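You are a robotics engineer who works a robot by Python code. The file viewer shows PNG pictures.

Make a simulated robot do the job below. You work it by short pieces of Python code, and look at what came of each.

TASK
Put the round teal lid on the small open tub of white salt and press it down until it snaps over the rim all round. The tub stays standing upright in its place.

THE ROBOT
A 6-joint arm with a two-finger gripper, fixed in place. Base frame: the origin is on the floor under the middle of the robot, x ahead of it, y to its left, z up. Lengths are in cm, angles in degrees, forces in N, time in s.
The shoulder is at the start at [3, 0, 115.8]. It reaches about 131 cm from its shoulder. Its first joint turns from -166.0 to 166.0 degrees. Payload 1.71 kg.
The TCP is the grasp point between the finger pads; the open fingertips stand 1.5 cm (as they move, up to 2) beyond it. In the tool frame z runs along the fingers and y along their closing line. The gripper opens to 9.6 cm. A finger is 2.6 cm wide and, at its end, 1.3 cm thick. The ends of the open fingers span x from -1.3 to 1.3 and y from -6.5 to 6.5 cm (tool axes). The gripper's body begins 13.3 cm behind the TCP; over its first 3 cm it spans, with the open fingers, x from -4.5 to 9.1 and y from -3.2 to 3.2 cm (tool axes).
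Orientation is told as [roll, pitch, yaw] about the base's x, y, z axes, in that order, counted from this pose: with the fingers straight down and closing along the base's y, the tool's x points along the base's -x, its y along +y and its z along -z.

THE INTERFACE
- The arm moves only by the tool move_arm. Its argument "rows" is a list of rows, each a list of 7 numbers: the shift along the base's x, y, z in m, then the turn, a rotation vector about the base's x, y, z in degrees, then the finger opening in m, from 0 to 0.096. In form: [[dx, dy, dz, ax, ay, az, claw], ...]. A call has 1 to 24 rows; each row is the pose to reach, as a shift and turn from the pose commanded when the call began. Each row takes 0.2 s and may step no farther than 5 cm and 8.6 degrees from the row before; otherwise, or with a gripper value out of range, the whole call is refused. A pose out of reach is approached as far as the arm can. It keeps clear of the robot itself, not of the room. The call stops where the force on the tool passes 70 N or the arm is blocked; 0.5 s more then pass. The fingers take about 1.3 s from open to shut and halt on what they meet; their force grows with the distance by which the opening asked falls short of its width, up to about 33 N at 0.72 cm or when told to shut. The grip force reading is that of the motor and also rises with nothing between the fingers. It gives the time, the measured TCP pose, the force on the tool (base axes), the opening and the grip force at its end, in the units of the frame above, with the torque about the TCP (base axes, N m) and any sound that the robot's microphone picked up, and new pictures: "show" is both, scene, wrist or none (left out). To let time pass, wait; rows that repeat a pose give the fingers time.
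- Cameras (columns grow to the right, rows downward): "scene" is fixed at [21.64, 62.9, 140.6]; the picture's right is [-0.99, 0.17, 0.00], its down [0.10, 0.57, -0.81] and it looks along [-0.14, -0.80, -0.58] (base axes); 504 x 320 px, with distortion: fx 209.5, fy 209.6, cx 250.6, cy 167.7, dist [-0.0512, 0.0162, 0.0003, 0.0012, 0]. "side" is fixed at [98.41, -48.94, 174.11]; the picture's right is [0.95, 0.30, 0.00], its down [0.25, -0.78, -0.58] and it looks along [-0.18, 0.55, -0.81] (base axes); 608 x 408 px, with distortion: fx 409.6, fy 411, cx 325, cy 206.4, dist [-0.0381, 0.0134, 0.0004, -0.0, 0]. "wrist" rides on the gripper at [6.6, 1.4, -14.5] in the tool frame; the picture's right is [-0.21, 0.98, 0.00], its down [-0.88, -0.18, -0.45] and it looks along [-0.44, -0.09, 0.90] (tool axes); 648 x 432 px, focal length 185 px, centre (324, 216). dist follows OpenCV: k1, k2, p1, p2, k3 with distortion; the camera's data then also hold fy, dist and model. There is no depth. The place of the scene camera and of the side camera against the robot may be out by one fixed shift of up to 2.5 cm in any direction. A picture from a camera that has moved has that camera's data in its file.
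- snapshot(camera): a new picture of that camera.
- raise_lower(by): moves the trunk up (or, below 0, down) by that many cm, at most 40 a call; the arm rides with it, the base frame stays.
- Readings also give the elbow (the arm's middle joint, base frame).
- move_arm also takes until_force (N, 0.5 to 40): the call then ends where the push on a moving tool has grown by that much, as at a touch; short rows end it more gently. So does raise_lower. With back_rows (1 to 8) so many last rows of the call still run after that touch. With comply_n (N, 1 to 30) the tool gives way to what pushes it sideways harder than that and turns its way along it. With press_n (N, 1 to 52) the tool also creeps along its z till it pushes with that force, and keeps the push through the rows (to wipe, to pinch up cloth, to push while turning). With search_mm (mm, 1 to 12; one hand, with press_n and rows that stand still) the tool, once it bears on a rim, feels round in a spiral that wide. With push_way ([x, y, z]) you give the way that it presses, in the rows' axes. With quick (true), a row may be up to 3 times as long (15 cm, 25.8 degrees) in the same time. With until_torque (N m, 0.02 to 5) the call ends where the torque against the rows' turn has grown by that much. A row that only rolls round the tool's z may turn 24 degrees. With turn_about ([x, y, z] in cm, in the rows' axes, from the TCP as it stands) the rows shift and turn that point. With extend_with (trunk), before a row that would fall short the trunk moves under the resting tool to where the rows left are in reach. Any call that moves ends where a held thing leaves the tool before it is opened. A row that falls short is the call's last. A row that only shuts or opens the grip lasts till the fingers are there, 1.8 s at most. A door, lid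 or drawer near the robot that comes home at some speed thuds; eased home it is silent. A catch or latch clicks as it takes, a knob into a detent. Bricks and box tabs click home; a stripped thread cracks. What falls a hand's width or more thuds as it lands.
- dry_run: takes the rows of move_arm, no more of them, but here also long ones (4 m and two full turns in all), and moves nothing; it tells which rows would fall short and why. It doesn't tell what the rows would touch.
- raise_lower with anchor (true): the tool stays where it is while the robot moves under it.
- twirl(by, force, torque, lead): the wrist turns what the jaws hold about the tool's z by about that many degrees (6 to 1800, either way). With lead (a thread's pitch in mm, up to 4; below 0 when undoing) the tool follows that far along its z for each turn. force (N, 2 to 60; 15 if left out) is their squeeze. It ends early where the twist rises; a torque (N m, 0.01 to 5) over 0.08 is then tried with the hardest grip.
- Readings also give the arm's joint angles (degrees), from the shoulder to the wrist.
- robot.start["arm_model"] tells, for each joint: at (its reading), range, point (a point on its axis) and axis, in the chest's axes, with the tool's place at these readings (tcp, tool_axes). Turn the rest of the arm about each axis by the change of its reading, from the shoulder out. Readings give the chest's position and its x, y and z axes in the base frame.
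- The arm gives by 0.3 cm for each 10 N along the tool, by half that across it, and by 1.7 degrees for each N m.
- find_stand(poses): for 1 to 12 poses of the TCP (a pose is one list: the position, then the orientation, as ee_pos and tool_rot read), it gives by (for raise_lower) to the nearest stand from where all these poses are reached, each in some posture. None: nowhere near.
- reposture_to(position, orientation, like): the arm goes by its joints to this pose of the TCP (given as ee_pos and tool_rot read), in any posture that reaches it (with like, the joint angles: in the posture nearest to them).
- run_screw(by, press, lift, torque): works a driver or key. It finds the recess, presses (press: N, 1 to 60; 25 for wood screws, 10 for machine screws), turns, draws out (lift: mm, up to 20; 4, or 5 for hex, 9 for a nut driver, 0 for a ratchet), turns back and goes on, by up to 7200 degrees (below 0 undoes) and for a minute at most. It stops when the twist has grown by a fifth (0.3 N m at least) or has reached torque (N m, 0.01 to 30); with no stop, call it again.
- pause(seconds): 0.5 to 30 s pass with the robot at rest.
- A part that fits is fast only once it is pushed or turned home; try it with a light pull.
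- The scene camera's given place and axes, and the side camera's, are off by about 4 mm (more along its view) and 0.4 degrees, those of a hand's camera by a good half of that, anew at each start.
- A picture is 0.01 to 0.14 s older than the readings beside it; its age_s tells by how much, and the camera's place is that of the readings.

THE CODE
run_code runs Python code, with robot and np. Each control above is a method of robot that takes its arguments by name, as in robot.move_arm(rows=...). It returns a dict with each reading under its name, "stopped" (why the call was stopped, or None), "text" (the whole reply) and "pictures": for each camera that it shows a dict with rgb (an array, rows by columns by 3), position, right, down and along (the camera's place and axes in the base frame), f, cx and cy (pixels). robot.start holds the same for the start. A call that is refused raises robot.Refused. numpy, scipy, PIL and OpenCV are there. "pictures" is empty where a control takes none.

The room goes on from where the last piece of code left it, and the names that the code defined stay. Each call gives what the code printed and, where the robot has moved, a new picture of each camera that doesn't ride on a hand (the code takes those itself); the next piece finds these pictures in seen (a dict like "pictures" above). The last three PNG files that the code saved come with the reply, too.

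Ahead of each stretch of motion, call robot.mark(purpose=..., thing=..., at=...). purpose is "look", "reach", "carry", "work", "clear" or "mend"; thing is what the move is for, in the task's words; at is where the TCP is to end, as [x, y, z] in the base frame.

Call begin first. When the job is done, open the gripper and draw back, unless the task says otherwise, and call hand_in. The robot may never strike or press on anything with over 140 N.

Request:
begin()

```text
The code runs in /workdir/runs/start0.
time: 0.0
ee_pos: [46.01, 28.33, 117.82]
tool_rot: [0.1, 0.1, 0.1]
ft_force: [-0.2, -0.5, -0.4]
wrist_torque: [0.0, 0.0, 0.01]
grip_width: 9.61
grasp_force: 0.0
joint angles: [-34.8, -0.8, 0.0, 118.7, -0.4, 89.3, 34.8]
elbow: [2.32, -0.25, 165.54]
trunk travel left (down, up): [-32.5, 6.5]
chest position: [1.84, 0.01, 115.66]
chest axes: [[0.9999, 0.0, -0.0156], [0.0, 1.0, -0.0001], [0.0156, 0.0001, 0.9999]]
at 0 s; pictures: scene, side
```

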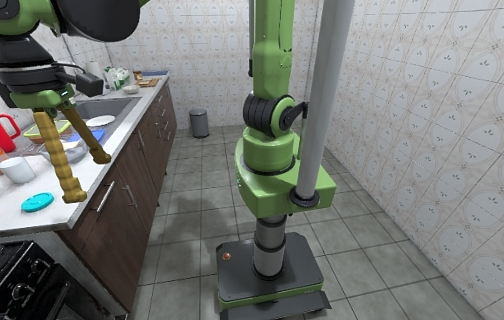

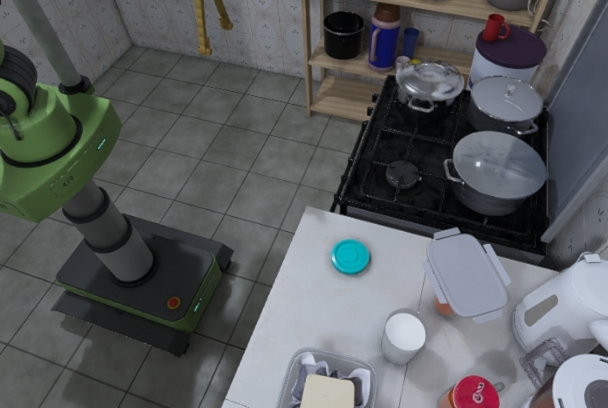

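```python
from PIL import Image
import cv2, json
s=robot.start
print(s.keys())
for k,v in s.items():
    if k!='pictures': print(k, v)
for k,p in s['pictures'].items():
    print(k,{a:b for a,b in p.items() if a!='rgb'})
w=robot.snapshot(camera='wrist')
print(w.keys(), w['text'])
def up(rgb,box,sc,name):
    im=Image.fromarray(rgb).crop(box); im=im.resize((int(im.width*sc),int(im.height*sc)),Image.BICUBIC); im.save(name)
up(s['pictures']['side']['rgb'],(280,200,520,408),4,'a.png')
up(s['pictures']['scene']['rgb'],(0,90,160,250),6,'b.png')
up(w['pictures']['wrist']['rgb'],(0,0,648,432),2,'c.png')
```

```text
dict_keys(['stopped', 'text', 'time', 'ee_pos', 'tool_rot', 'ft_force', 'wrist_torque', 'grip_width', 'grasp_force', 'joint angles', 'elbow', 'trunk travel left (down, up)', 'chest position', 'chest axes', 'pictures', 'arm_model'])
stopped None
text time: 0.0
ee_pos: [46.01, 28.33, 117.82]
tool_rot: [0.1, 0.1, 0.1]
ft_force: [-0.2, -0.5, -0.4]
wrist_torque: [0.0, 0.0, 0.01]
grip_width: 9.61
grasp_force: 0.0
joint angles: [-34.8, -0.8, 0.0, 118.7, -0.4, 89.3, 34.8]
elbow: [2.32, -0.25, 165.54]
trunk travel left (down, up): [-32.5, 6.5]
chest position: [1.84, 0.01, 115.66]
chest axes: [[0.9999, 0.0, -0.0156], [0.0, 1.0, -0.0001], [0.0156, 0.0001, 0.9999]]
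time 0.0
ee_pos [46.01, 28.33, 117.82]
tool_rot [0.1, 0.1, 0.1]
ft_force [-0.2, -0.5, -0.4]
wrist_torque [0.0, 0.0, 0.01]
grip_width 9.61
grasp_force 0.0
joint angles [-34.8, -0.8, 0.0, 118.7, -0.4, 89.3, 34.8]
elbow [2.32, -0.25, 165.54]
trunk travel left (down, up) [-32.5, 6.5]
chest position [1.84, 0.01, 115.66]
chest axes [[0.9999, 0.0, -0.0156], [0.0, 1.0, -0.0001], [0.0156, 0.0001, 0.9999]]
arm_model {'at': [-34.79, -0.84, 0.0, 118.7, -0.43, 89.28, 34.78], 'range': [[-164.0, 164.0], [-52.0, 84.0], [0.0, 0.0], [28.0, 167.0], [-164.0, 164.0], [-115.0, 115.0], [-172.0, 172.0]], 'point': [[1.47, -0.01, -17.74], [1.19, -0.01, 0.06], [0.78, -0.13, 15.03], [-0.19, -0.43, 49.96], [33.35, 22.64, 28.36], [41.56, 28.34, 28.48], [41.76, 28.35, 21.99]], 'axis': [[0.0156, 0.0001, -0.9999], [0.0, 0.0, 0.0], [0.0, 0.0, 0.0], [0.0, 0.0, 0.0], [0.8212, 0.5705, 0.0128], [-0.5703, 0.8212, -0.0163], [0.0301, 0.0011, -0.9996]], 'slides': [False, False, False, False, False, False, False], 'tcp': [42.32, 28.37, 3.3], 'tool_axes': [[-0.9996, -0.0002, -0.0301], [-0.0002, 1.0, 0.0011], [0.0301, 0.0011, -0.9996]]}
scene {'position': array([ 21.64,  62.9 , 140.6 ]), 'right': array([-0.9854,  0.1703,  0.    ]), 'down': array([ 0.0988,  0.5719, -0.8144]), 'along': array([-0.1387, -0.8025, -0.5803]), 'f': 209.5, 'cx': 250.6, 'cy': 167.7, 'fy': 209.6, 'dist': array([-0.0512,  0.0162,  0.0003,  0.0012,  0.    ]), 'model': 'radial', 'age_s': 0.107}
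wrist {'position': array([ 39.47,  29.78, 132.04]), 'right': array([2.054e-01, 9.787e-01, 3.000e-04]), 'down': array([ 0.8769, -0.1841,  0.4441]), 'along': array([ 0.4346, -0.0909, -0.896 ]), 'f': 184.6, 'cx': 324.0, 'cy': 216.0, 'age_s': 0.036}
side {'position': array([ 98.41, -48.94, 174.11]), 'right': array([0.9533, 0.3021, 0.    ]), 'down': array([ 0.2457, -0.7754, -0.5817]), 'along': array([-0.1758,  0.5545, -0.8134]), 'f': 409.6, 'cx': 325.0, 'cy': 206.4, 'fy': 411.0, 'dist': array([-0.0381,  0.0134,  0.0004, -0.    ,  0.    ]), 'model': 'radial', 'age_s': 0.065}
dict_keys(['stopped', 'text', 'taken', 'pictures']) taken
at 0 s; pictures: a.png, b.png, c.png
```

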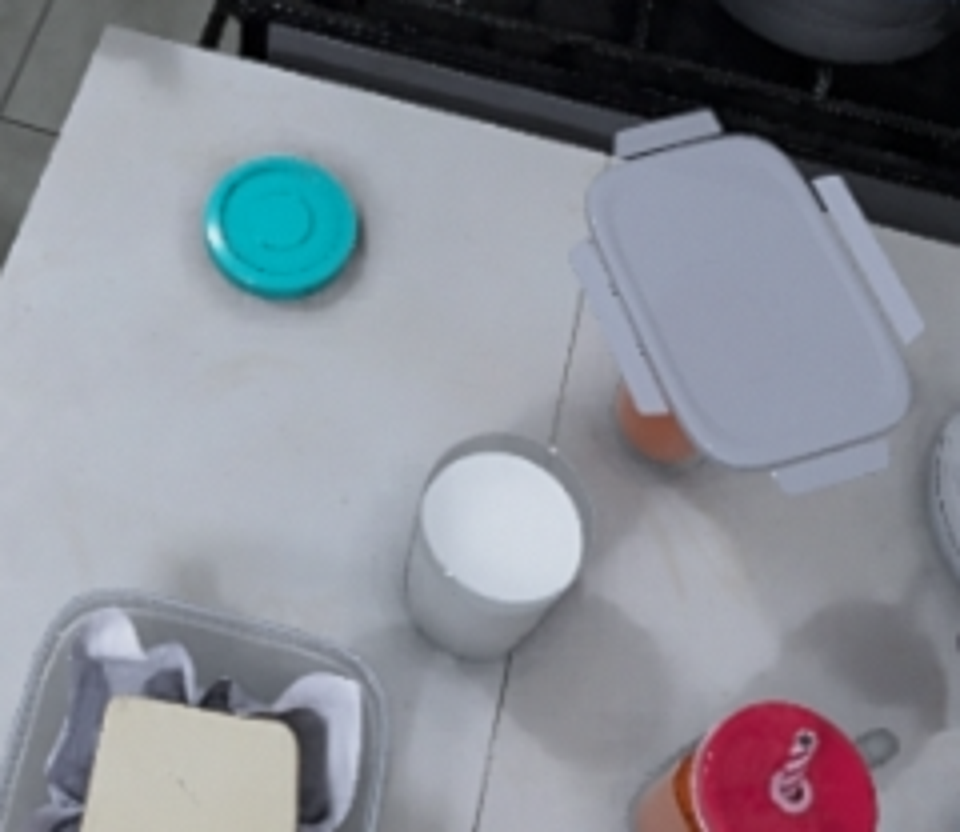

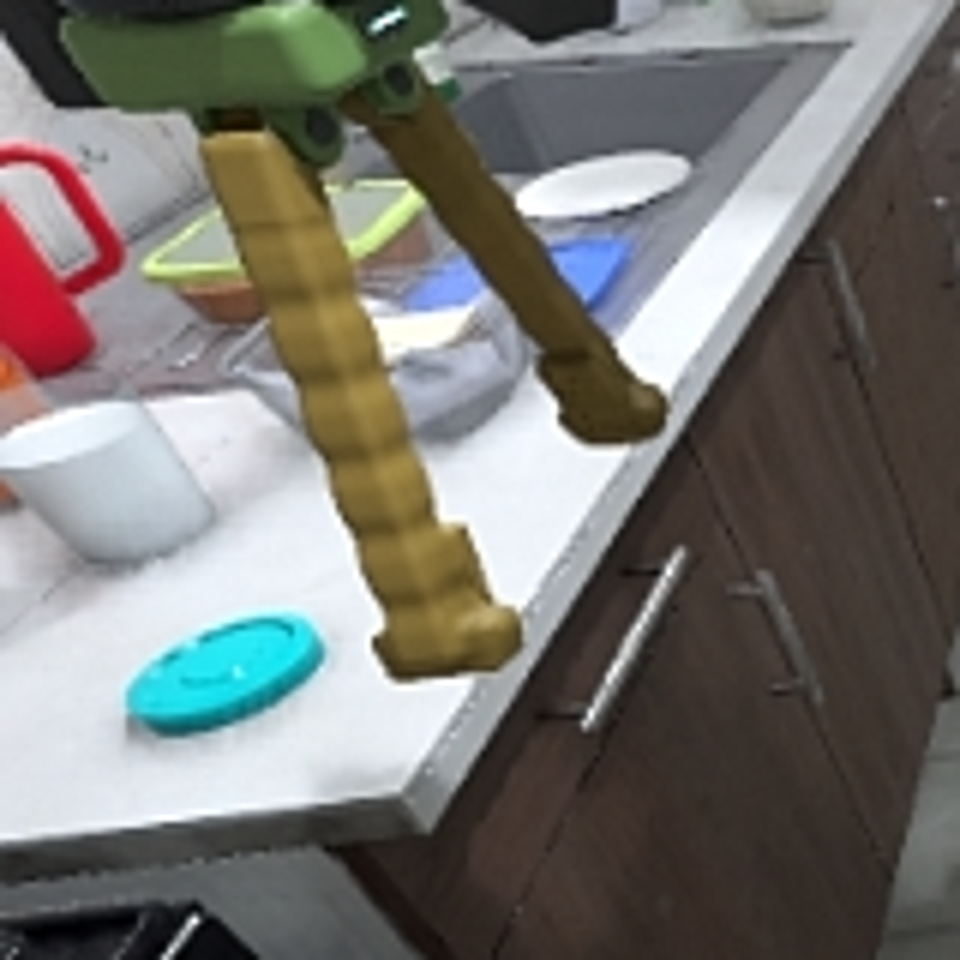

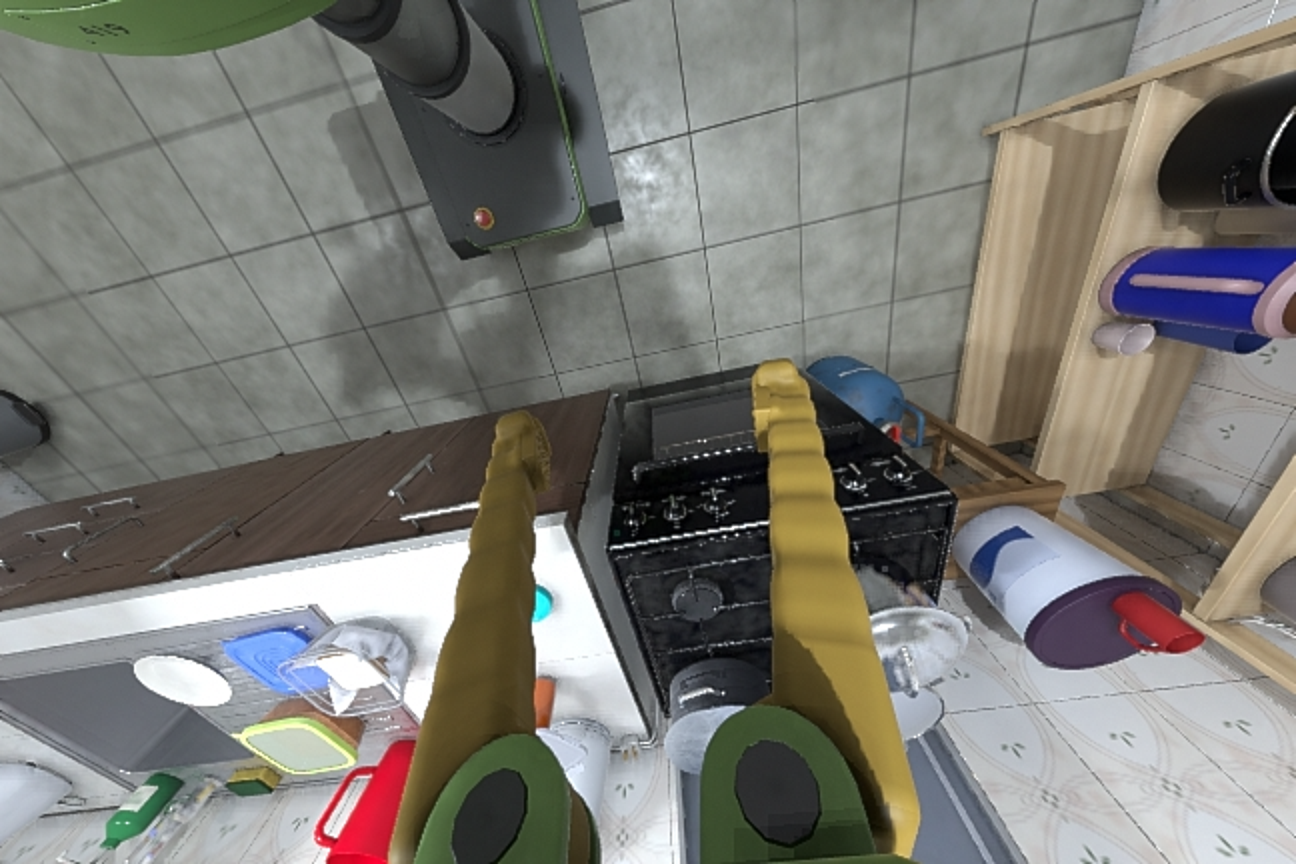

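```python
def K(p): return np.array([[p['f'],0,p['cx']],[0,p.get('fy',p['f']),p['cy']],[0,0,1.]])
def Rm(p):
    R=np.array([p['right'],p['down'],p['along']],float)
    u,_,vt=np.linalg.svd(R); return u@vt
def ray(p,uv):
    n=cv2.undistortPoints(np.array(uv,float).reshape(1,1,2),K(p),np.array(p.get('dist',np.zeros(5)),float)).ravel()
    d=Rm(p).T@np.array([n[0],n[1],1]); return np.array(p['position'],float),d/np.linalg.norm(d)
def proj(p,X):
    X=np.atleast_2d(X).astype(float); Xc=(X-p['position'])@Rm(p).T
    uv,_=cv2.projectPoints(Xc,np.zeros(3),np.zeros(3),K(p),np.array(p.get('dist',np.zeros(5)),float)); return uv.reshape(-1,2)
def tri(*obs):
    A=np.zeros((3,3));b=np.zeros(3);rs=[ray(p,uv) for p,uv in obs]
    for o,d in rs:
        M=np.eye(3)-np.outer(d,d);A+=M;b+=M@o
    X=np.linalg.solve(A,b)
    return X,[round(float(np.linalg.norm(np.cross(X-o,d))),2) for o,d in rs]
def onz(p,uv,z):
    o,d=ray(p,uv); return o+d*(z-o[2])/d[2]
S0=s['pictures']['side'];C0=s['pictures']['scene'];W0=w['pictures']['wrist']
def sd(x,y): return (280+x/4-.5,200+y/4-.5)
def sc(x,y): return (x/6-.5,90+y/6-.5)
print('lid',tri((S0,sd(282,222)),(C0,sc(225,665))))
print('corner',tri((S0,sd(106,28)),(C0,sc(402,795))))
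print('corner w',tri((S0,sd(106,28)),(C0,sc(402,795)),(W0,(566/2-.5,513/2-.5))))
print('corner w',tri((S0,sd(106,28)),(W0,(566/2-.5,513/2-.5))))
print('corner w',tri((C0,sc(402,795)),(W0,(566/2-.5,513/2-.5))))
print('salt',tri((S0,sd(501,527)),(C0,sc(70,435))))
for n,p in (('S',S0),('C',C0)):
    print(n,proj(p,[[46.01,28.33,117.82],[46.01,28.33+5.65,116.3],[46.01,28.33-5.65,116.3]]))
up(S0['rgb'],(160,0,280,90),8,'a.png')
up(C0['rgb'],(0,130,80,230),10,'b.png')
up(S0['rgb'],(320,225,440,375),7,'c.png')
```

```text
lid (array([89.66635665, -2.34224374, 88.41278756]), [0.2, 0.2])
corner (array([74.69676377,  8.86996826, 86.87632145]), [0.18, 0.18])
corner w (array([74.088487  ,  9.21772365, 86.20144073]), [0.6, 0.9, 1.2])
corner w (array([73.9401942 ,  9.5874974 , 85.18842532]), [0.66, 0.66])
corner w (array([71.37176473, 11.09773821, 89.11980791]), [0.76, 0.76])
salt (array([105.08789666, -19.24747902,  95.86704065]), [0.11, 0.11])
S [[214.5950441   39.69225396]
 [226.09438936  32.88118602]
 [205.09660487  58.63426214]]
C [[ 88.71456862 174.19615849]
 [ 77.71070132 201.61242862]
 [103.93501585 163.91460556]]
at 0 s; pictures: a.png, b.png, c.png
```

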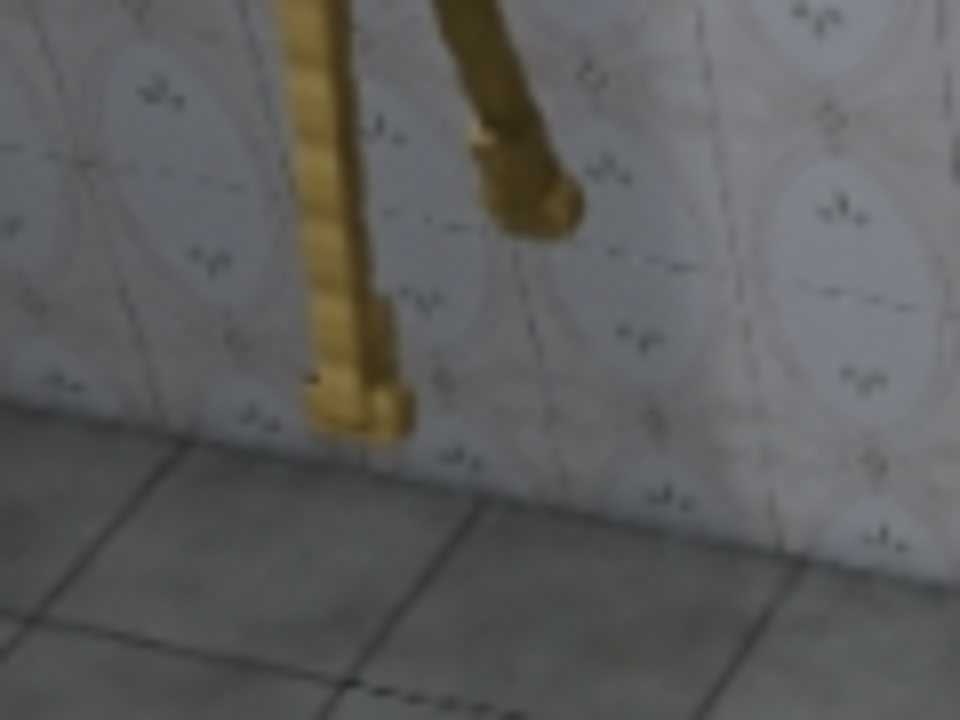

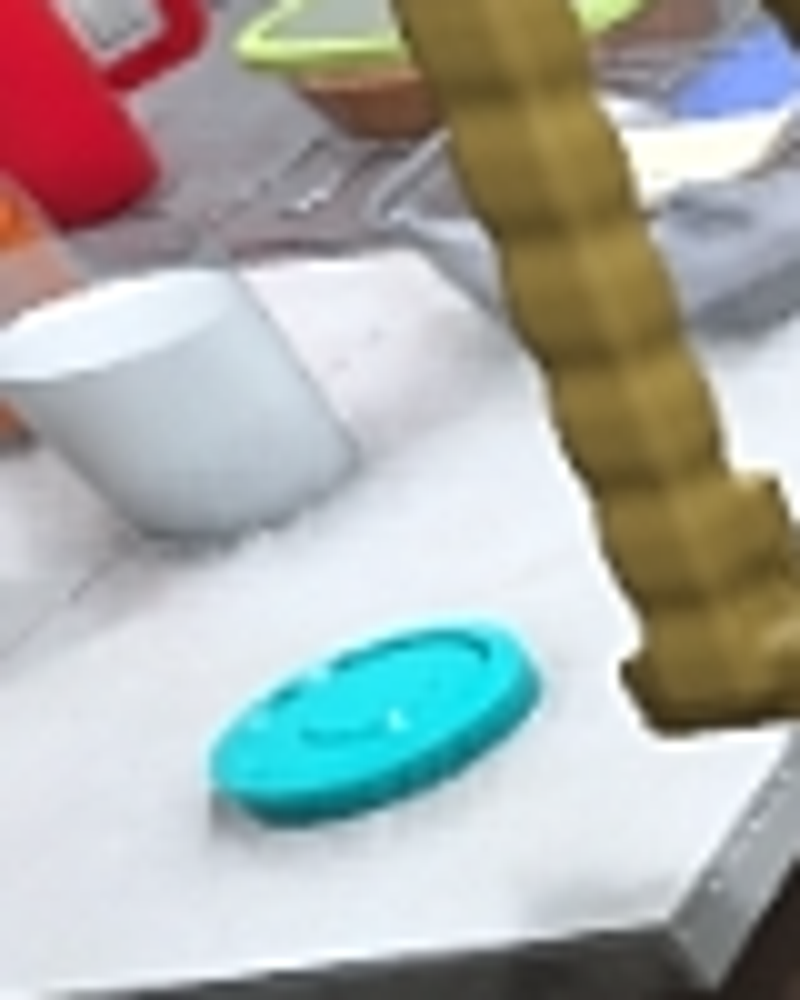

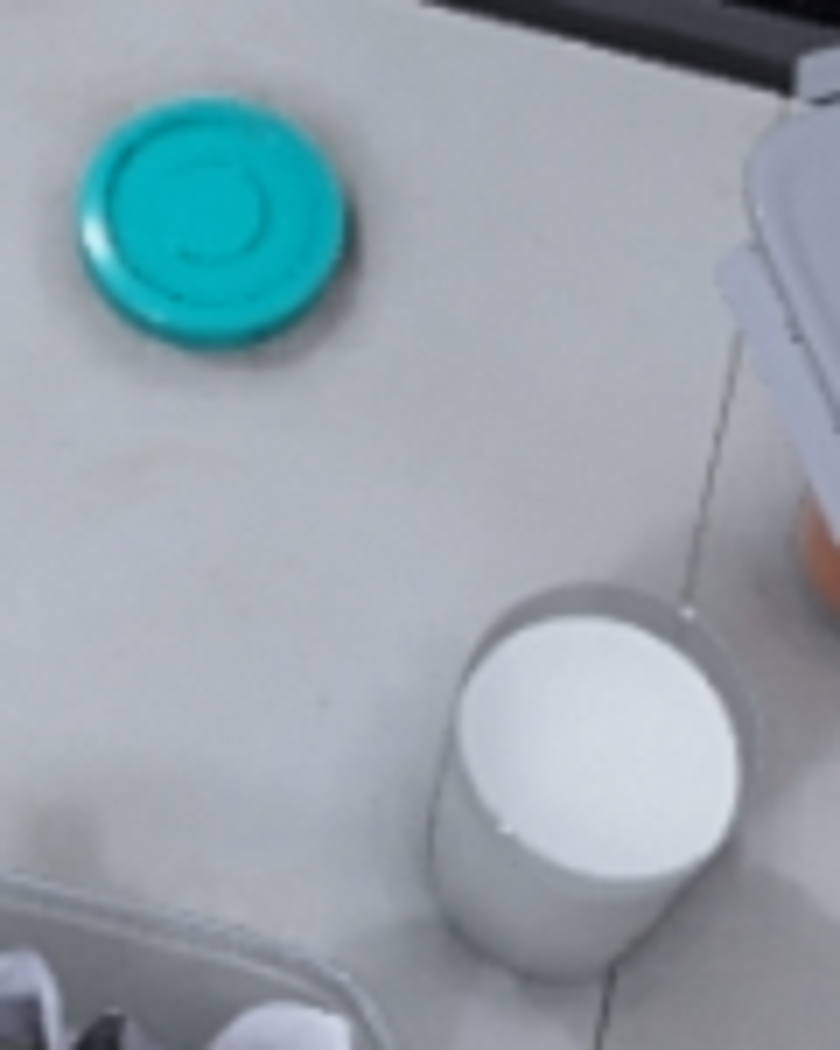

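```python
from scipy.optimize import least_squares
from scipy.spatial.transform import Rotation as Rot
from scipy import ndimage as ndi
print('f+',tri((S0,(160+535/8-.5,228/8-.5)),(C0,sc(448,668))))
print('f-',tri((S0,(160+362/8-.5,432/8-.5)),(C0,sc(605,430))))
def tealness(rgb):
    a=rgb.astype(float); return ((a[...,1]+a[...,2])/2-a[...,0])/(((a[...,1]+a[...,2])/2)+10)
def teal_contour(p,box,thr=0.4,sc_=8):
    x0,y0,x1,y1=box
    t=tealness(p['rgb'])[y0:y1,x0:x1].astype(np.float32)
    T=cv2.resize(t,None,fx=sc_,fy=sc_,interpolation=cv2.INTER_CUBIC)
    cs,_=cv2.findContours((T>thr).astype(np.uint8),cv2.RETR_EXTERNAL,cv2.CHAIN_APPROX_NONE)
    c=max(cs,key=cv2.contourArea).reshape(-1,2).astype(float)
    return (c+.5)/sc_-.5+[x0,y0]
cS=teal_contour(S0,(320,230,380,285)); cC=teal_contour(C0,(10,180,62,220))
th=np.linspace(0,2*np.pi,120,endpoint=False)
def circ(x,y,z,r): return np.c_[x+r*np.cos(th),y+r*np.sin(th),np.full_like(th,z)]
def hull_d(uv,pts):
    h=cv2.convexHull(uv.astype(np.float32))
    return np.array([cv2.pointPolygonTest(h,(float(a),float(b)),True) for a,b in pts])
def res(v):
    x,y,z,r,h=v; P=np.r_[circ(x,y,z,r),circ(x,y,z+h,r)]
    return np.r_[hull_d(proj(S0,P),cS[::8]),hull_d(proj(C0,P),cC[::8])]
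r=least_squares(res,[89.7,-2.3,87,4.5,1.2],diff_step=None,x_scale=1,jac=lambda v:np.array([(res(v+e*.02)-res(v-e*.02))/.04 for e in np.eye(5)]).T)
print(r.x,np.std(r.fun))
print(tealness(S0['rgb'])[256,326:376].round(2))
up(W0['rgb'],(220,160,440,290),6,'a.png')
```

```text
f+ (array([ 45.86422753,  34.72888675, 117.15838403]), [0.04, 0.04])
f- (array([ 46.03454406,  23.1802282 , 117.37136066]), [0.09, 0.09])
[89.79861567 -2.22155511 87.11654351  4.38833943  1.44099655] 0.7488644357948884
[0.06 0.05 0.06 0.11 0.23 0.37 0.36 0.38 0.5  0.78 0.88 0.91 0.94 0.95
 0.95 0.95 0.95 0.95 0.95 0.95 0.94 0.94 0.94 0.94 0.95 0.95 0.95 0.94
 0.94 0.93 0.92 0.94 0.94 0.93 0.93 0.94 0.94 0.93 0.94 0.94 0.92 0.84
 0.66 0.5  0.21 0.07 0.05 0.06 0.05 0.05]
at 0 s; pictures: a.png
```

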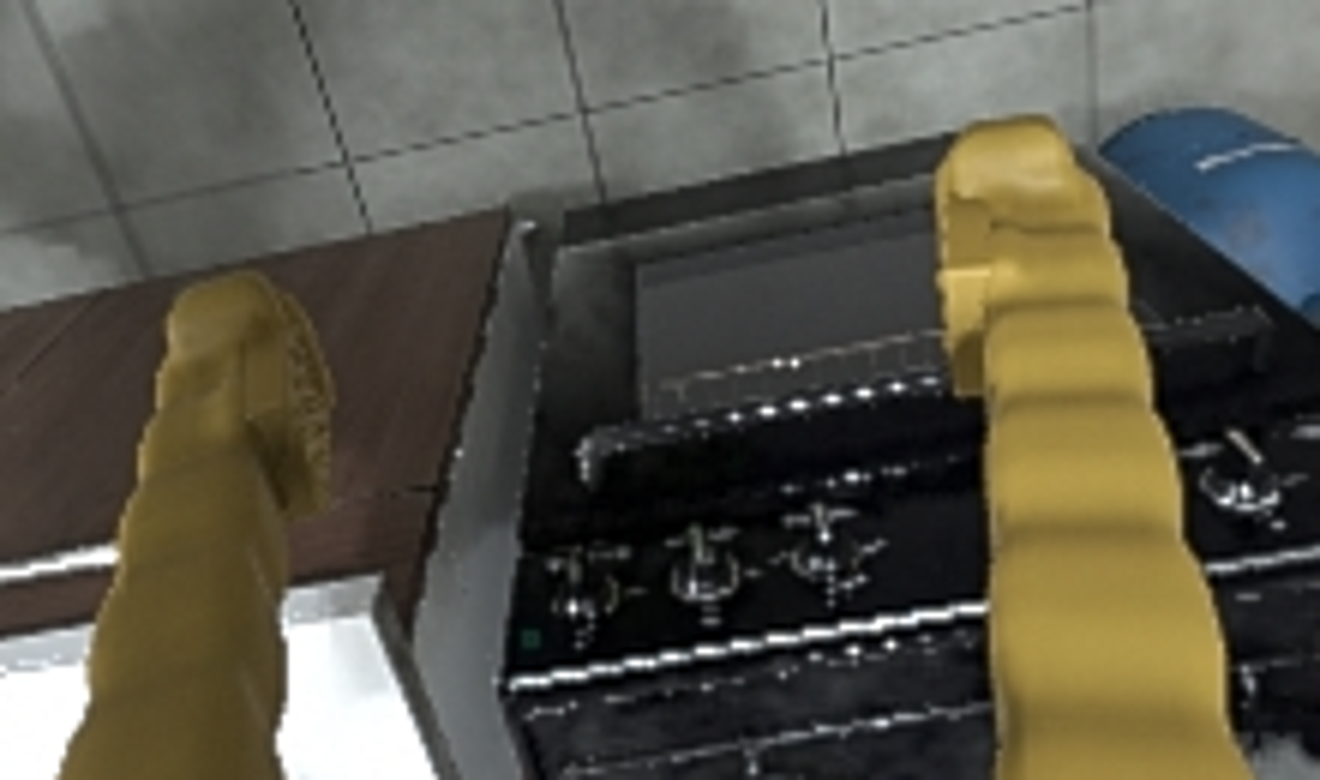

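```python
R0=np.diag([-1.,1,-1])
def Rt(rpy): return Rot.from_euler('xyz',rpy,degrees=True).as_matrix()@R0
def wrist_at(pos,rpy):
    Ra=Rt(s['tool_rot']); Rb=Rt(rpy); D=Rb@Ra.T
    return dict(position=np.array(pos)+D@(W0['position']-np.array(s['ee_pos'])),right=D@W0['right'],down=D@W0['down'],along=D@W0['along'],f=W0['f'],cx=W0['cx'],cy=W0['cy'])
lid=np.array([89.8,-2.8,86.2]); tub=np.array([105.1,-19.8,86.2])
im=cv2.resize(W0['rgb'],None,fx=2,fy=2,interpolation=cv2.INTER_CUBIC)
for yaw,col in ((-25,(255,0,0)),(-35,(0,255,0)),(-45,(0,0,255))):
    p=wrist_at([89.8,-2.8,100],[0,0,yaw])
    for P in (circ(*lid[:2],87.4,4.4),circ(*tub[:2],97,4.3),circ(*tub[:2],86.2,3.9)):
        cv2.polylines(im,[((proj(p,P)+.5)*2).astype(np.int32)],True,col,1)
Image.fromarray(im).save('a.png')
def rows_to(cur,rot,tgt,trot,n,claw,ease=True):
    d=(np.array(tgt)-np.array(cur))/100; rv=Rot.from_matrix(Rt(trot)@Rt(rot).T).as_rotvec(degrees=True)
    out=[]
    for i in range(1,n+1):
        t=i/n; t=t*t*(3-2*t) if ease else t
        out.append([*map(float,d*t),*map(float,rv*t),claw])
    return out
rows=rows_to(s['ee_pos'],s['tool_rot'],[89.8,-2.8,100],[0,0,-40],19,0.096)
print(robot.dry_run(rows=rows)['text'])
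print(robot.find_stand(poses=[[89.8,-2.8,87.8,0,0,-40],[105.1,-19.8,97,0,0,-40],[105.1,-19.8,110,0,0,-40]])['text'])
```

```text
every row is in reach
by: None
at 0 s; pictures: scene, side, a.png
```

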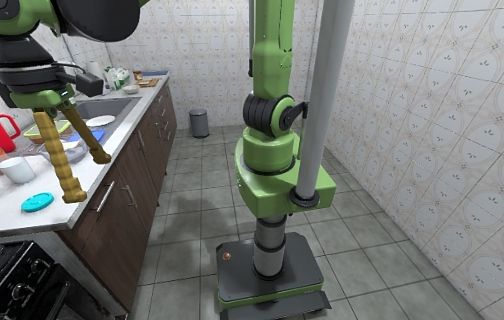

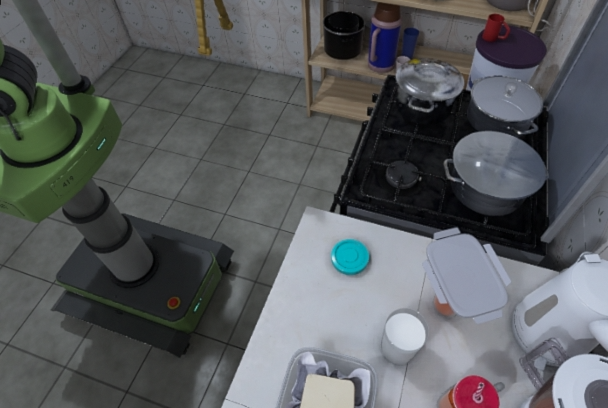

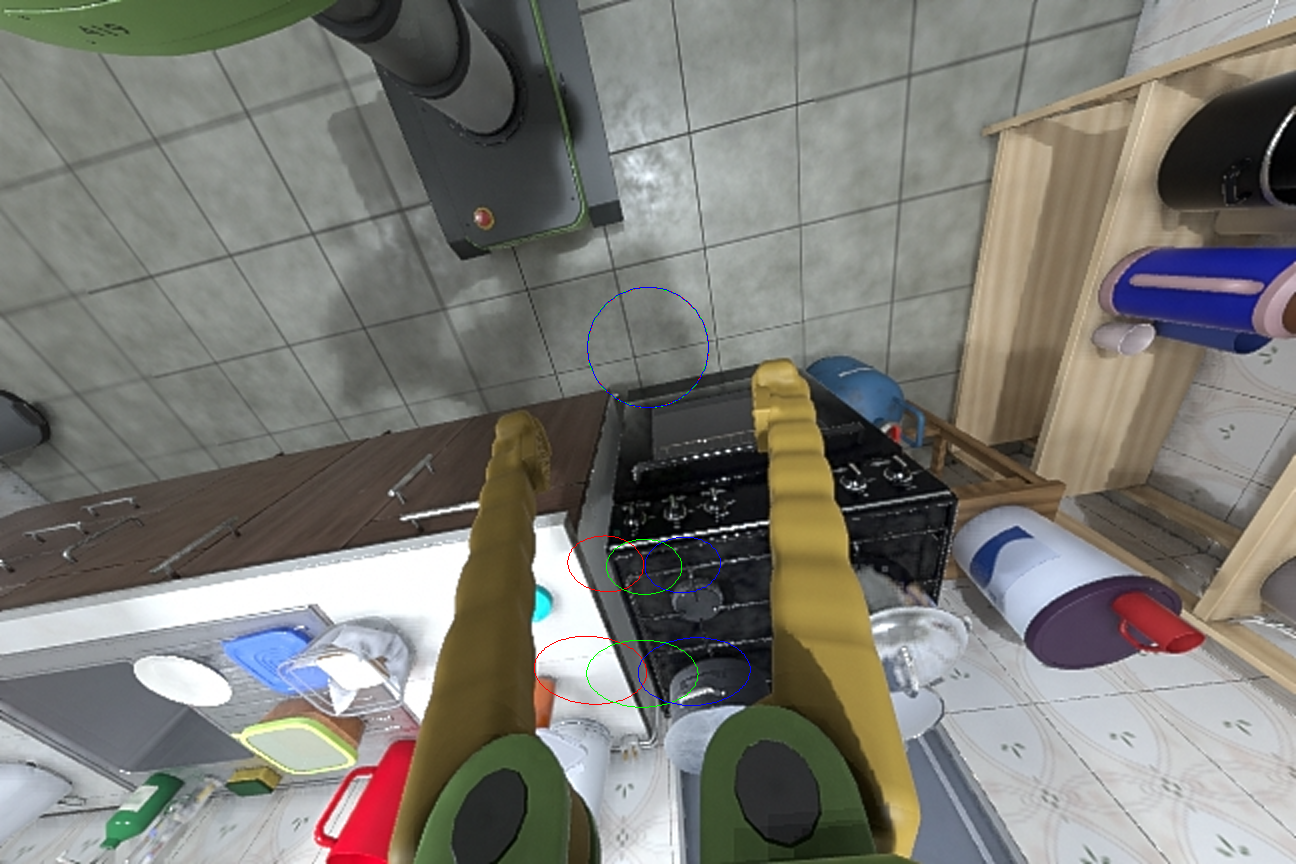

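```python
for P in ([89.8,-2.8,87.8],[105.1,-19.8,97],[105.1,-19.8,101],[105.1,-19.8,105],[105.1,-19.8,110]):
    print(P,robot.find_stand(poses=[P+[0,0,-35]])['text'])
    print('   ',robot.dry_run(rows=rows_to(s['ee_pos'],s['tool_rot'],P,[0,0,-35],1,0.096))['text'])
```

```text
[89.8, -2.8, 87.8] by: 0.0
    every row is in reach
[105.1, -19.8, 97] by: None
    every row is in reach
[105.1, -19.8, 101] by: None
    every row is in reach
[105.1, -19.8, 105] by: None
    every row is in reach
[105.1, -19.8, 110] by: None
    every row is in reach
at 0 s; pictures: scene, side
```

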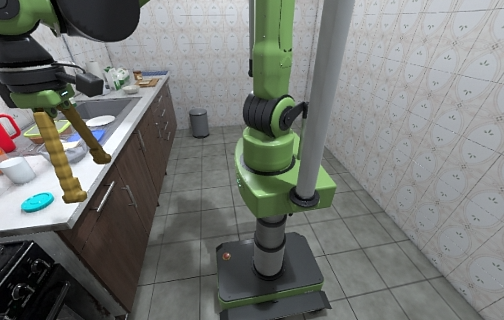

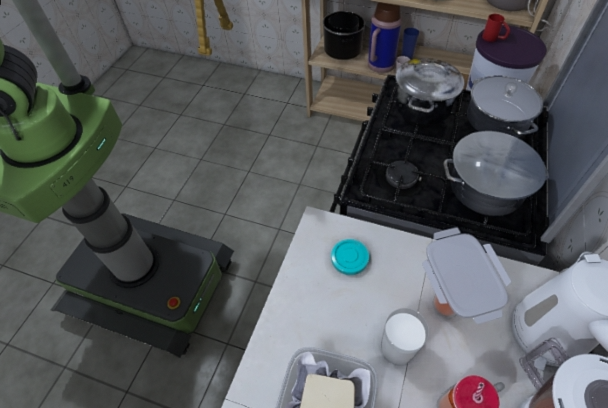

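```python
for z in (96,100,106,112):
  for dx in (0,1,2,4,6,9):
    P=[105.1+dx,-19.8,z]
    print(P,robot.dry_run(rows=rows_to(s['ee_pos'],s['tool_rot'],P,[0,0,-35],1,0.096))['text'][:260])
for dx in (-1,-2,-4,-6):
    print(dx,robot.find_stand(poses=[[105.1+dx,-19.8,98,0,0,-35]])['text'])
```

```text
[105.1, -19.8, 96] every row is in reach
[106.1, -19.8, 96] every row is in reach
[107.1, -19.8, 96] every row is in reach
[109.1, -19.8, 96] would fall short: row 1 (row 1: joint 2 at its end (1 is at the shoulder); short by 2.6 cm and 1.0 degrees; no clear posture reaches the last pose from here; it does with the tool turned by [5.0, -30.0, 0.0] degrees about the base axes; with extend_with the ro
[111.1, -19.8, 96] would fall short: row 1 (row 1: joint 2 at its end (1 is at the shoulder); short by 4.9 cm and 2.0 degrees; no clear posture reaches the last pose from here; it does with the tool turned by [5.0, -30.0, 0.0] degrees about the base axes; with extend_with the ro
[114.1, -19.8, 96] would fall short: row 1 (row 1: joint 2 at its end (1 is at the shoulder); short by 8.3 cm and 3.0 degrees; no clear posture reaches the last pose from here; with extend_with the robot looks for a place from which the rows are in reach)
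[105.1, -19.8, 100] every row is in reach
[106.1, -19.8, 100] every row is in reach
[107.1, -19.8, 100] would fall short: row 1 (row 1: joint 2 at its end (1 is at the shoulder); short by 0.4 cm and 0.0 degrees; the last pose is in reach with the trunk moved by 5.0 cm; with extend_with the robot looks for a place from which the rows are in reach)
[109.1, -19.8, 100] would fall short: row 1 (row 1: joint 2 at its end (1 is at the shoulder); short by 2.7 cm and 1.0 degrees; no clear posture reaches the last pose from here; it does with the tool turned by [5.0, -30.0, 0.0] degrees about the base axes; with extend_with the ro
[111.1, -19.8, 100] would fall short: row 1 (row 1: joint 2 at its end (1 is at the shoulder); short by 5.1 cm and 2.0 degrees; no clear posture reaches the last pose from here; it does with the tool turned by [5.0, -30.0, 0.0] degrees about the base axes; with extend_with the ro
[114.1, -19.8, 100] would fall short: row 1 (row 1: joint 2 at its end (1 is at the shoulder); short by 8.5 cm and 3.0 degrees; no clear posture reaches the last pose from here; with extend_with the robot looks for a place from which the rows are in reach)
[105.1, -19.8, 106] every row is in reach
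[106.1, -19.8, 106] every row is in reach
[107.1, -19.8, 106] would fall short: row 1 (row 1: joint 2 at its end (1 is at the shoulder); short by 1.4 cm and 1.0 degrees; no clear posture reaches the last pose from here; it does with the tool turned by [5.0, -30.0, 0.0] degrees about the base axes; with extend_with the ro
[109.1, -19.8, 106] would fall short: row 1 (row 1: the arm is stretched; short by 3.8 cm and 2.0 degrees; no clear posture reaches the last pose from here; it does with the tool turned by [5.0, -30.0, 0.0] degrees about the base axes; with extend_with the robot looks for a place
[111.1, -19.8, 106] would fall short: row 1 (row 1: the arm is stretched; short by 6.0 cm and 3.0 degrees; no clear posture reaches the last pose from here; with extend_with the robot looks for a place from which the rows are in reach)
[114.1, -19.8, 106] would fall short: row 1 (row 1: the arm is stretched; short by 9.2 cm and 4.0 degrees; no clear posture reaches the last pose from here; with extend_with the robot looks for a place from which the rows are in reach)
[105.1, -19.8, 112] would fall short: row 1 (row 1: the arm is stretched; short by 0.5 cm and 0.0 degrees; the last pose is in reach with the trunk moved by 5.0 cm; with extend_with the robot looks for a place from which the rows are in reach)
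[106.1, -19.8, 112] would fall short: row 1 (row 1: the arm is stretched; short by 1.6 cm and 1.0 degrees; no clear posture reaches the last pose from here; it does with the tool turned by [5.0, -30.0, 0.0] degrees about the base axes; with extend_with the robot looks for a place
[107.1, -19.8, 112] would fall short: row 1 (row 1: the arm is stretched; short by 2.7 cm and 1.0 degrees; no clear posture reaches the last pose from here; it does with the tool turned by [5.0, -30.0, 0.0] degrees about the base axes; with extend_with the robot looks for a place
[109.1, -19.8, 112] would fall short: row 1 (row 1: the arm is stretched; short by 4.9 cm and 2.0 degrees; no clear posture reaches the last pose from here; it does with the tool turned by [5.0, -30.0, 0.0] degrees about the base axes; with extend_with the robot looks for a place
[111.1, -19.8, 112] would fall short: row 1 (row 1: the arm is stretched; short by 7.2 cm and 3.0 degrees; no clear posture reaches the last pose from here; with extend_with the robot looks for a place from which the rows are in reach)
[114.1, -19.8, 112] would fall short: row 1 (row 1: the arm is stretched; short by 10.4 cm and 4.0 degrees; no clear posture reaches the last pose from here; with extend_with the robot looks for a place from which the rows are in reach)
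-1 by: None
-2 by: None
-4 by: 0.0
-6 by: 0.0
at 0 s; pictures: scene, side
```

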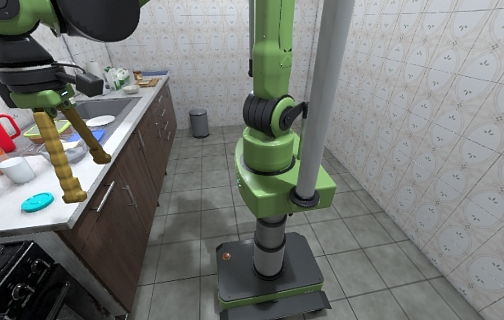

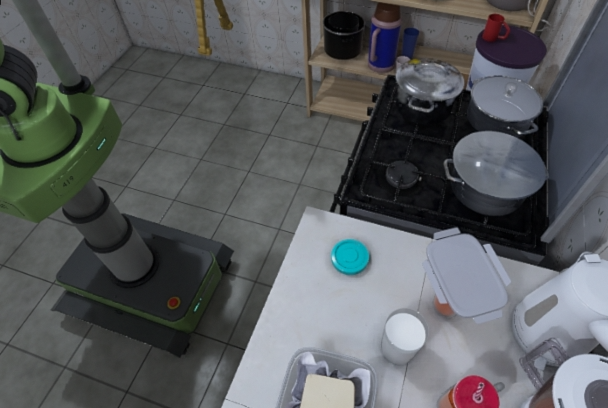

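```python
ROT=[0,-6,-32]
for P in ([105.1,-19.8,98],[108.1,-19.8,98],[108.1,-19.8,102],[107.1,-19.8,108]):
    print(P,robot.dry_run(rows=rows_to(s['ee_pos'],s['tool_rot'],P,ROT,1,0.096))['text'][:160])
H1=[89.6,-2.7,99.0]
rows=rows_to(s['ee_pos'],s['tool_rot'],H1,ROT,19,0.096)
print(robot.dry_run(rows=rows)['text'])
robot.mark(purpose='reach',thing='round teal lid',at=[89.8,-2.8,87.9])
m1=robot.move_arm(rows=rows,show='wrist')
print(m1['text'])
m1s=robot.snapshot(camera='wrist'); W1=m1s['pictures']['wrist']
print({a:b for a,b in W1.items() if a!='rgb'})
up(W1['rgb'],(0,0,648,432),2,'a.png')
up(W1['rgb'],(230,120,420,380),4.5,'b.png')
```

```text
[105.1, -19.8, 98] every row is in reach
[108.1, -19.8, 98] every row is in reach
[108.1, -19.8, 102] every row is in reach
[107.1, -19.8, 108] every row is in reach
every row is in reach
time: 4.8
ee_pos: [89.43, -2.72, 99.07]
tool_rot: [0.0, -6.0, -31.8]
ft_force: [-0.5, -0.4, 0.0]
wrist_torque: [0.01, 0.01, -0.01]
grip_width: 9.61
grasp_force: 0.2
joint angles: [0.9, 43.8, 0.0, 125.0, -3.0, 84.0, 31.1]
elbow: [37.58, -0.44, 151.94]
joints allow a turn about the tool's z of: [140.0, -200.0]
trunk travel left (down, up): [-32.5, 6.5]
chest position: [1.86, 0.01, 115.66]
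chest axes: [[0.9999, 0.0001, -0.0157], [-0.0001, 1.0, 0.0], [0.0157, 0.0, 0.9999]]
{'position': array([ 83.37,   2.76, 112.58]), 'right': array([0.6905, 0.723 , 0.0203]), 'down': array([ 0.6045, -0.5922,  0.5329]), 'along': array([ 0.3973, -0.3556, -0.846 ]), 'f': 184.6, 'cx': 324.0, 'cy': 216.0, 'age_s': 0.053}
at 5 s; pictures: scene, side, a.png, b.png
```

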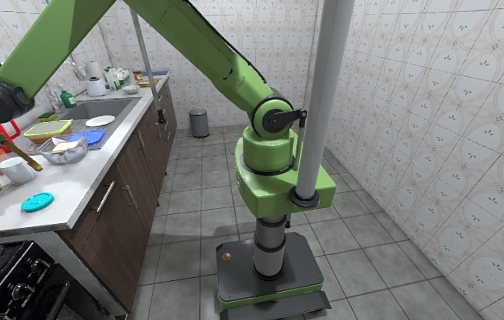

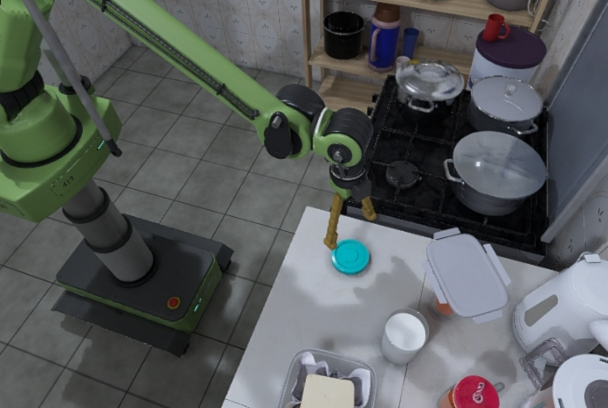

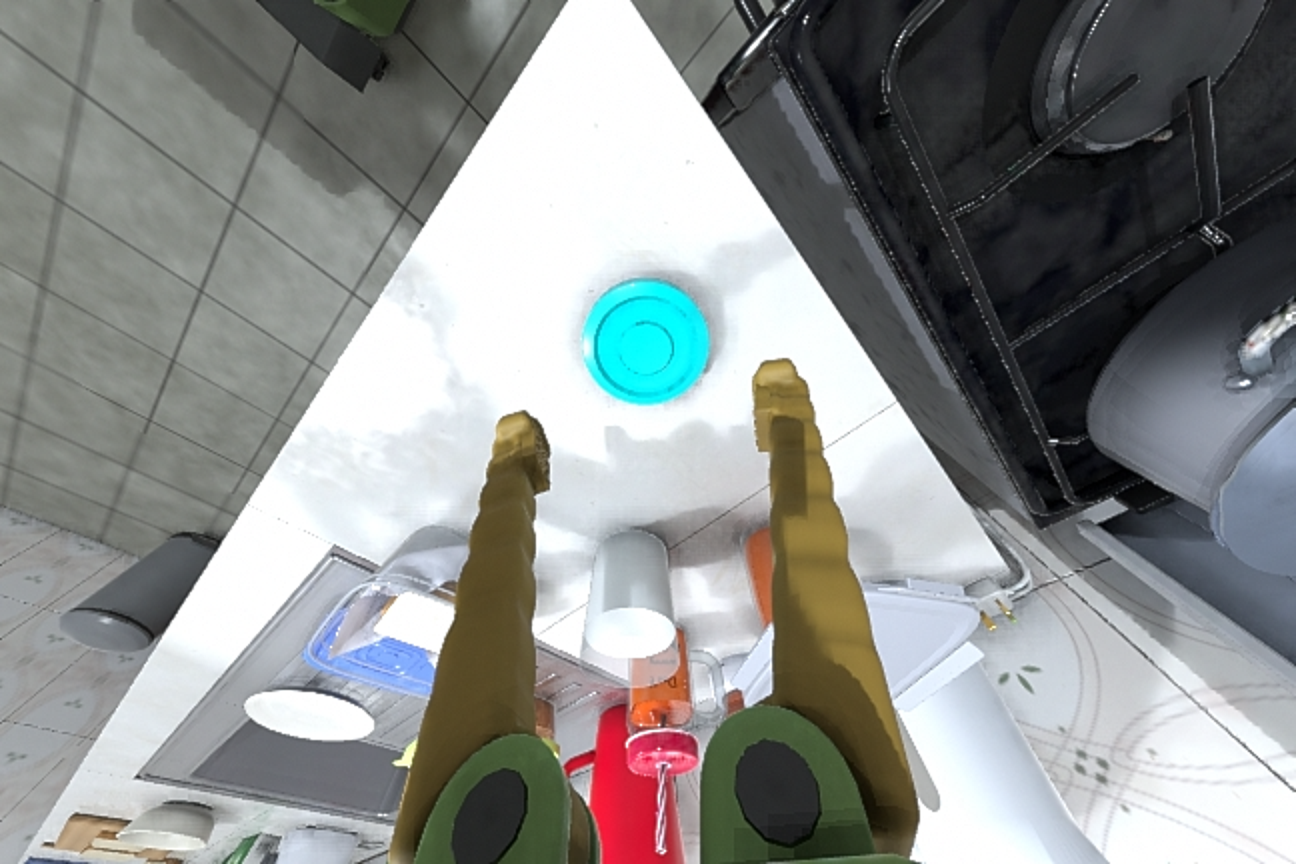

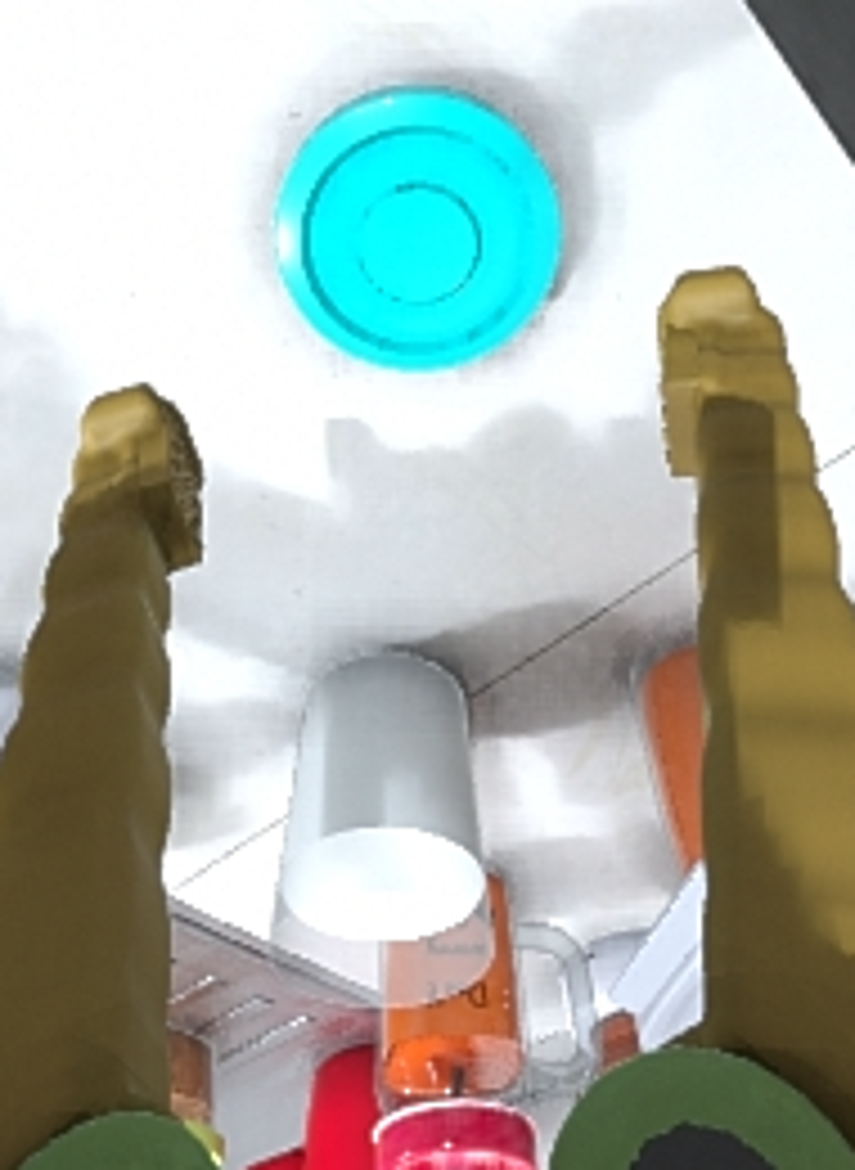

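```python
S1=seen['side'];C1=seen['scene']
def fitc(P):
    A=np.c_[2*P[:,0],2*P[:,1],np.ones(len(P))]; b=(P[:,:2]**2).sum(1)
    x,y,c=np.linalg.lstsq(A,b,rcond=None)[0]; r=np.sqrt(c+x*x+y*y)
    return np.array([x,y,r,np.std(np.hypot(P[:,0]-x,P[:,1]-y)-r)])
def back(p,pts,z): return np.array([onz(p,q,z) for q in pts])
print(W1['rgb'][171,288:298].tolist(),W1['rgb'][171,350:358].tolist())
print(W1['rgb'][136:144,323].tolist(),W1['rgb'][198:205,323].tolist())
for thr in (0.2,0.3,0.4):
  c=teal_contour(W1,(280,130,365,210),thr)
  c=cv2.convexHull(c.astype(np.float32)).reshape(-1,2)
  for z in (86.2,86.8,87.4): print(thr,z,fitc(back(W1,c,z)).round(2))
up(W1['rgb'],(280,255,350,350),12,'a.png')
up(S1['rgb'],(372,300,440,372),14,'b.png')
up(C1['rgb'],(0,130,70,225),12,'c.png')
```

```text
[[219, 229, 233], [214, 232, 236], [202, 236, 240], [201, 241, 244], [236, 255, 255], [232, 255, 255], [198, 255, 255], [158, 255, 255], [123, 255, 255], [20, 183, 190]] [[17, 247, 255], [15, 243, 253], [21, 242, 251], [45, 234, 244], [88, 211, 219], [145, 197, 203], [169, 185, 190], [173, 181, 185]]
[[185, 193, 200], [176, 190, 197], [156, 193, 201], [104, 180, 188], [67, 196, 204], [58, 240, 245], [40, 253, 255], [31, 255, 255]] [[0, 234, 243], [13, 254, 255], [16, 246, 248], [55, 241, 243], [137, 249, 252], [227, 255, 255], [237, 250, 255]]
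0.2 86.2 [ 9.026e+01 -3.370e+00  4.850e+00  4.000e-02]
0.2 86.8 [ 9.011e+01 -3.230e+00  4.740e+00  4.000e-02]
0.2 87.4 [ 8.995e+01 -3.100e+00  4.630e+00  4.000e-02]
0.3 86.2 [ 9.026e+01 -3.370e+00  4.790e+00  4.000e-02]
0.3 86.8 [ 9.011e+01 -3.230e+00  4.680e+00  3.000e-02]
0.3 87.4 [ 8.995e+01 -3.090e+00  4.570e+00  3.000e-02]
0.4 86.2 [ 9.026e+01 -3.370e+00  4.730e+00  4.000e-02]
0.4 86.8 [ 9.01e+01 -3.23e+00  4.63e+00  4.00e-02]
0.4 87.4 [ 8.995e+01 -3.090e+00  4.520e+00  4.000e-02]
at 5 s; pictures: a.png, b.png, c.png
```

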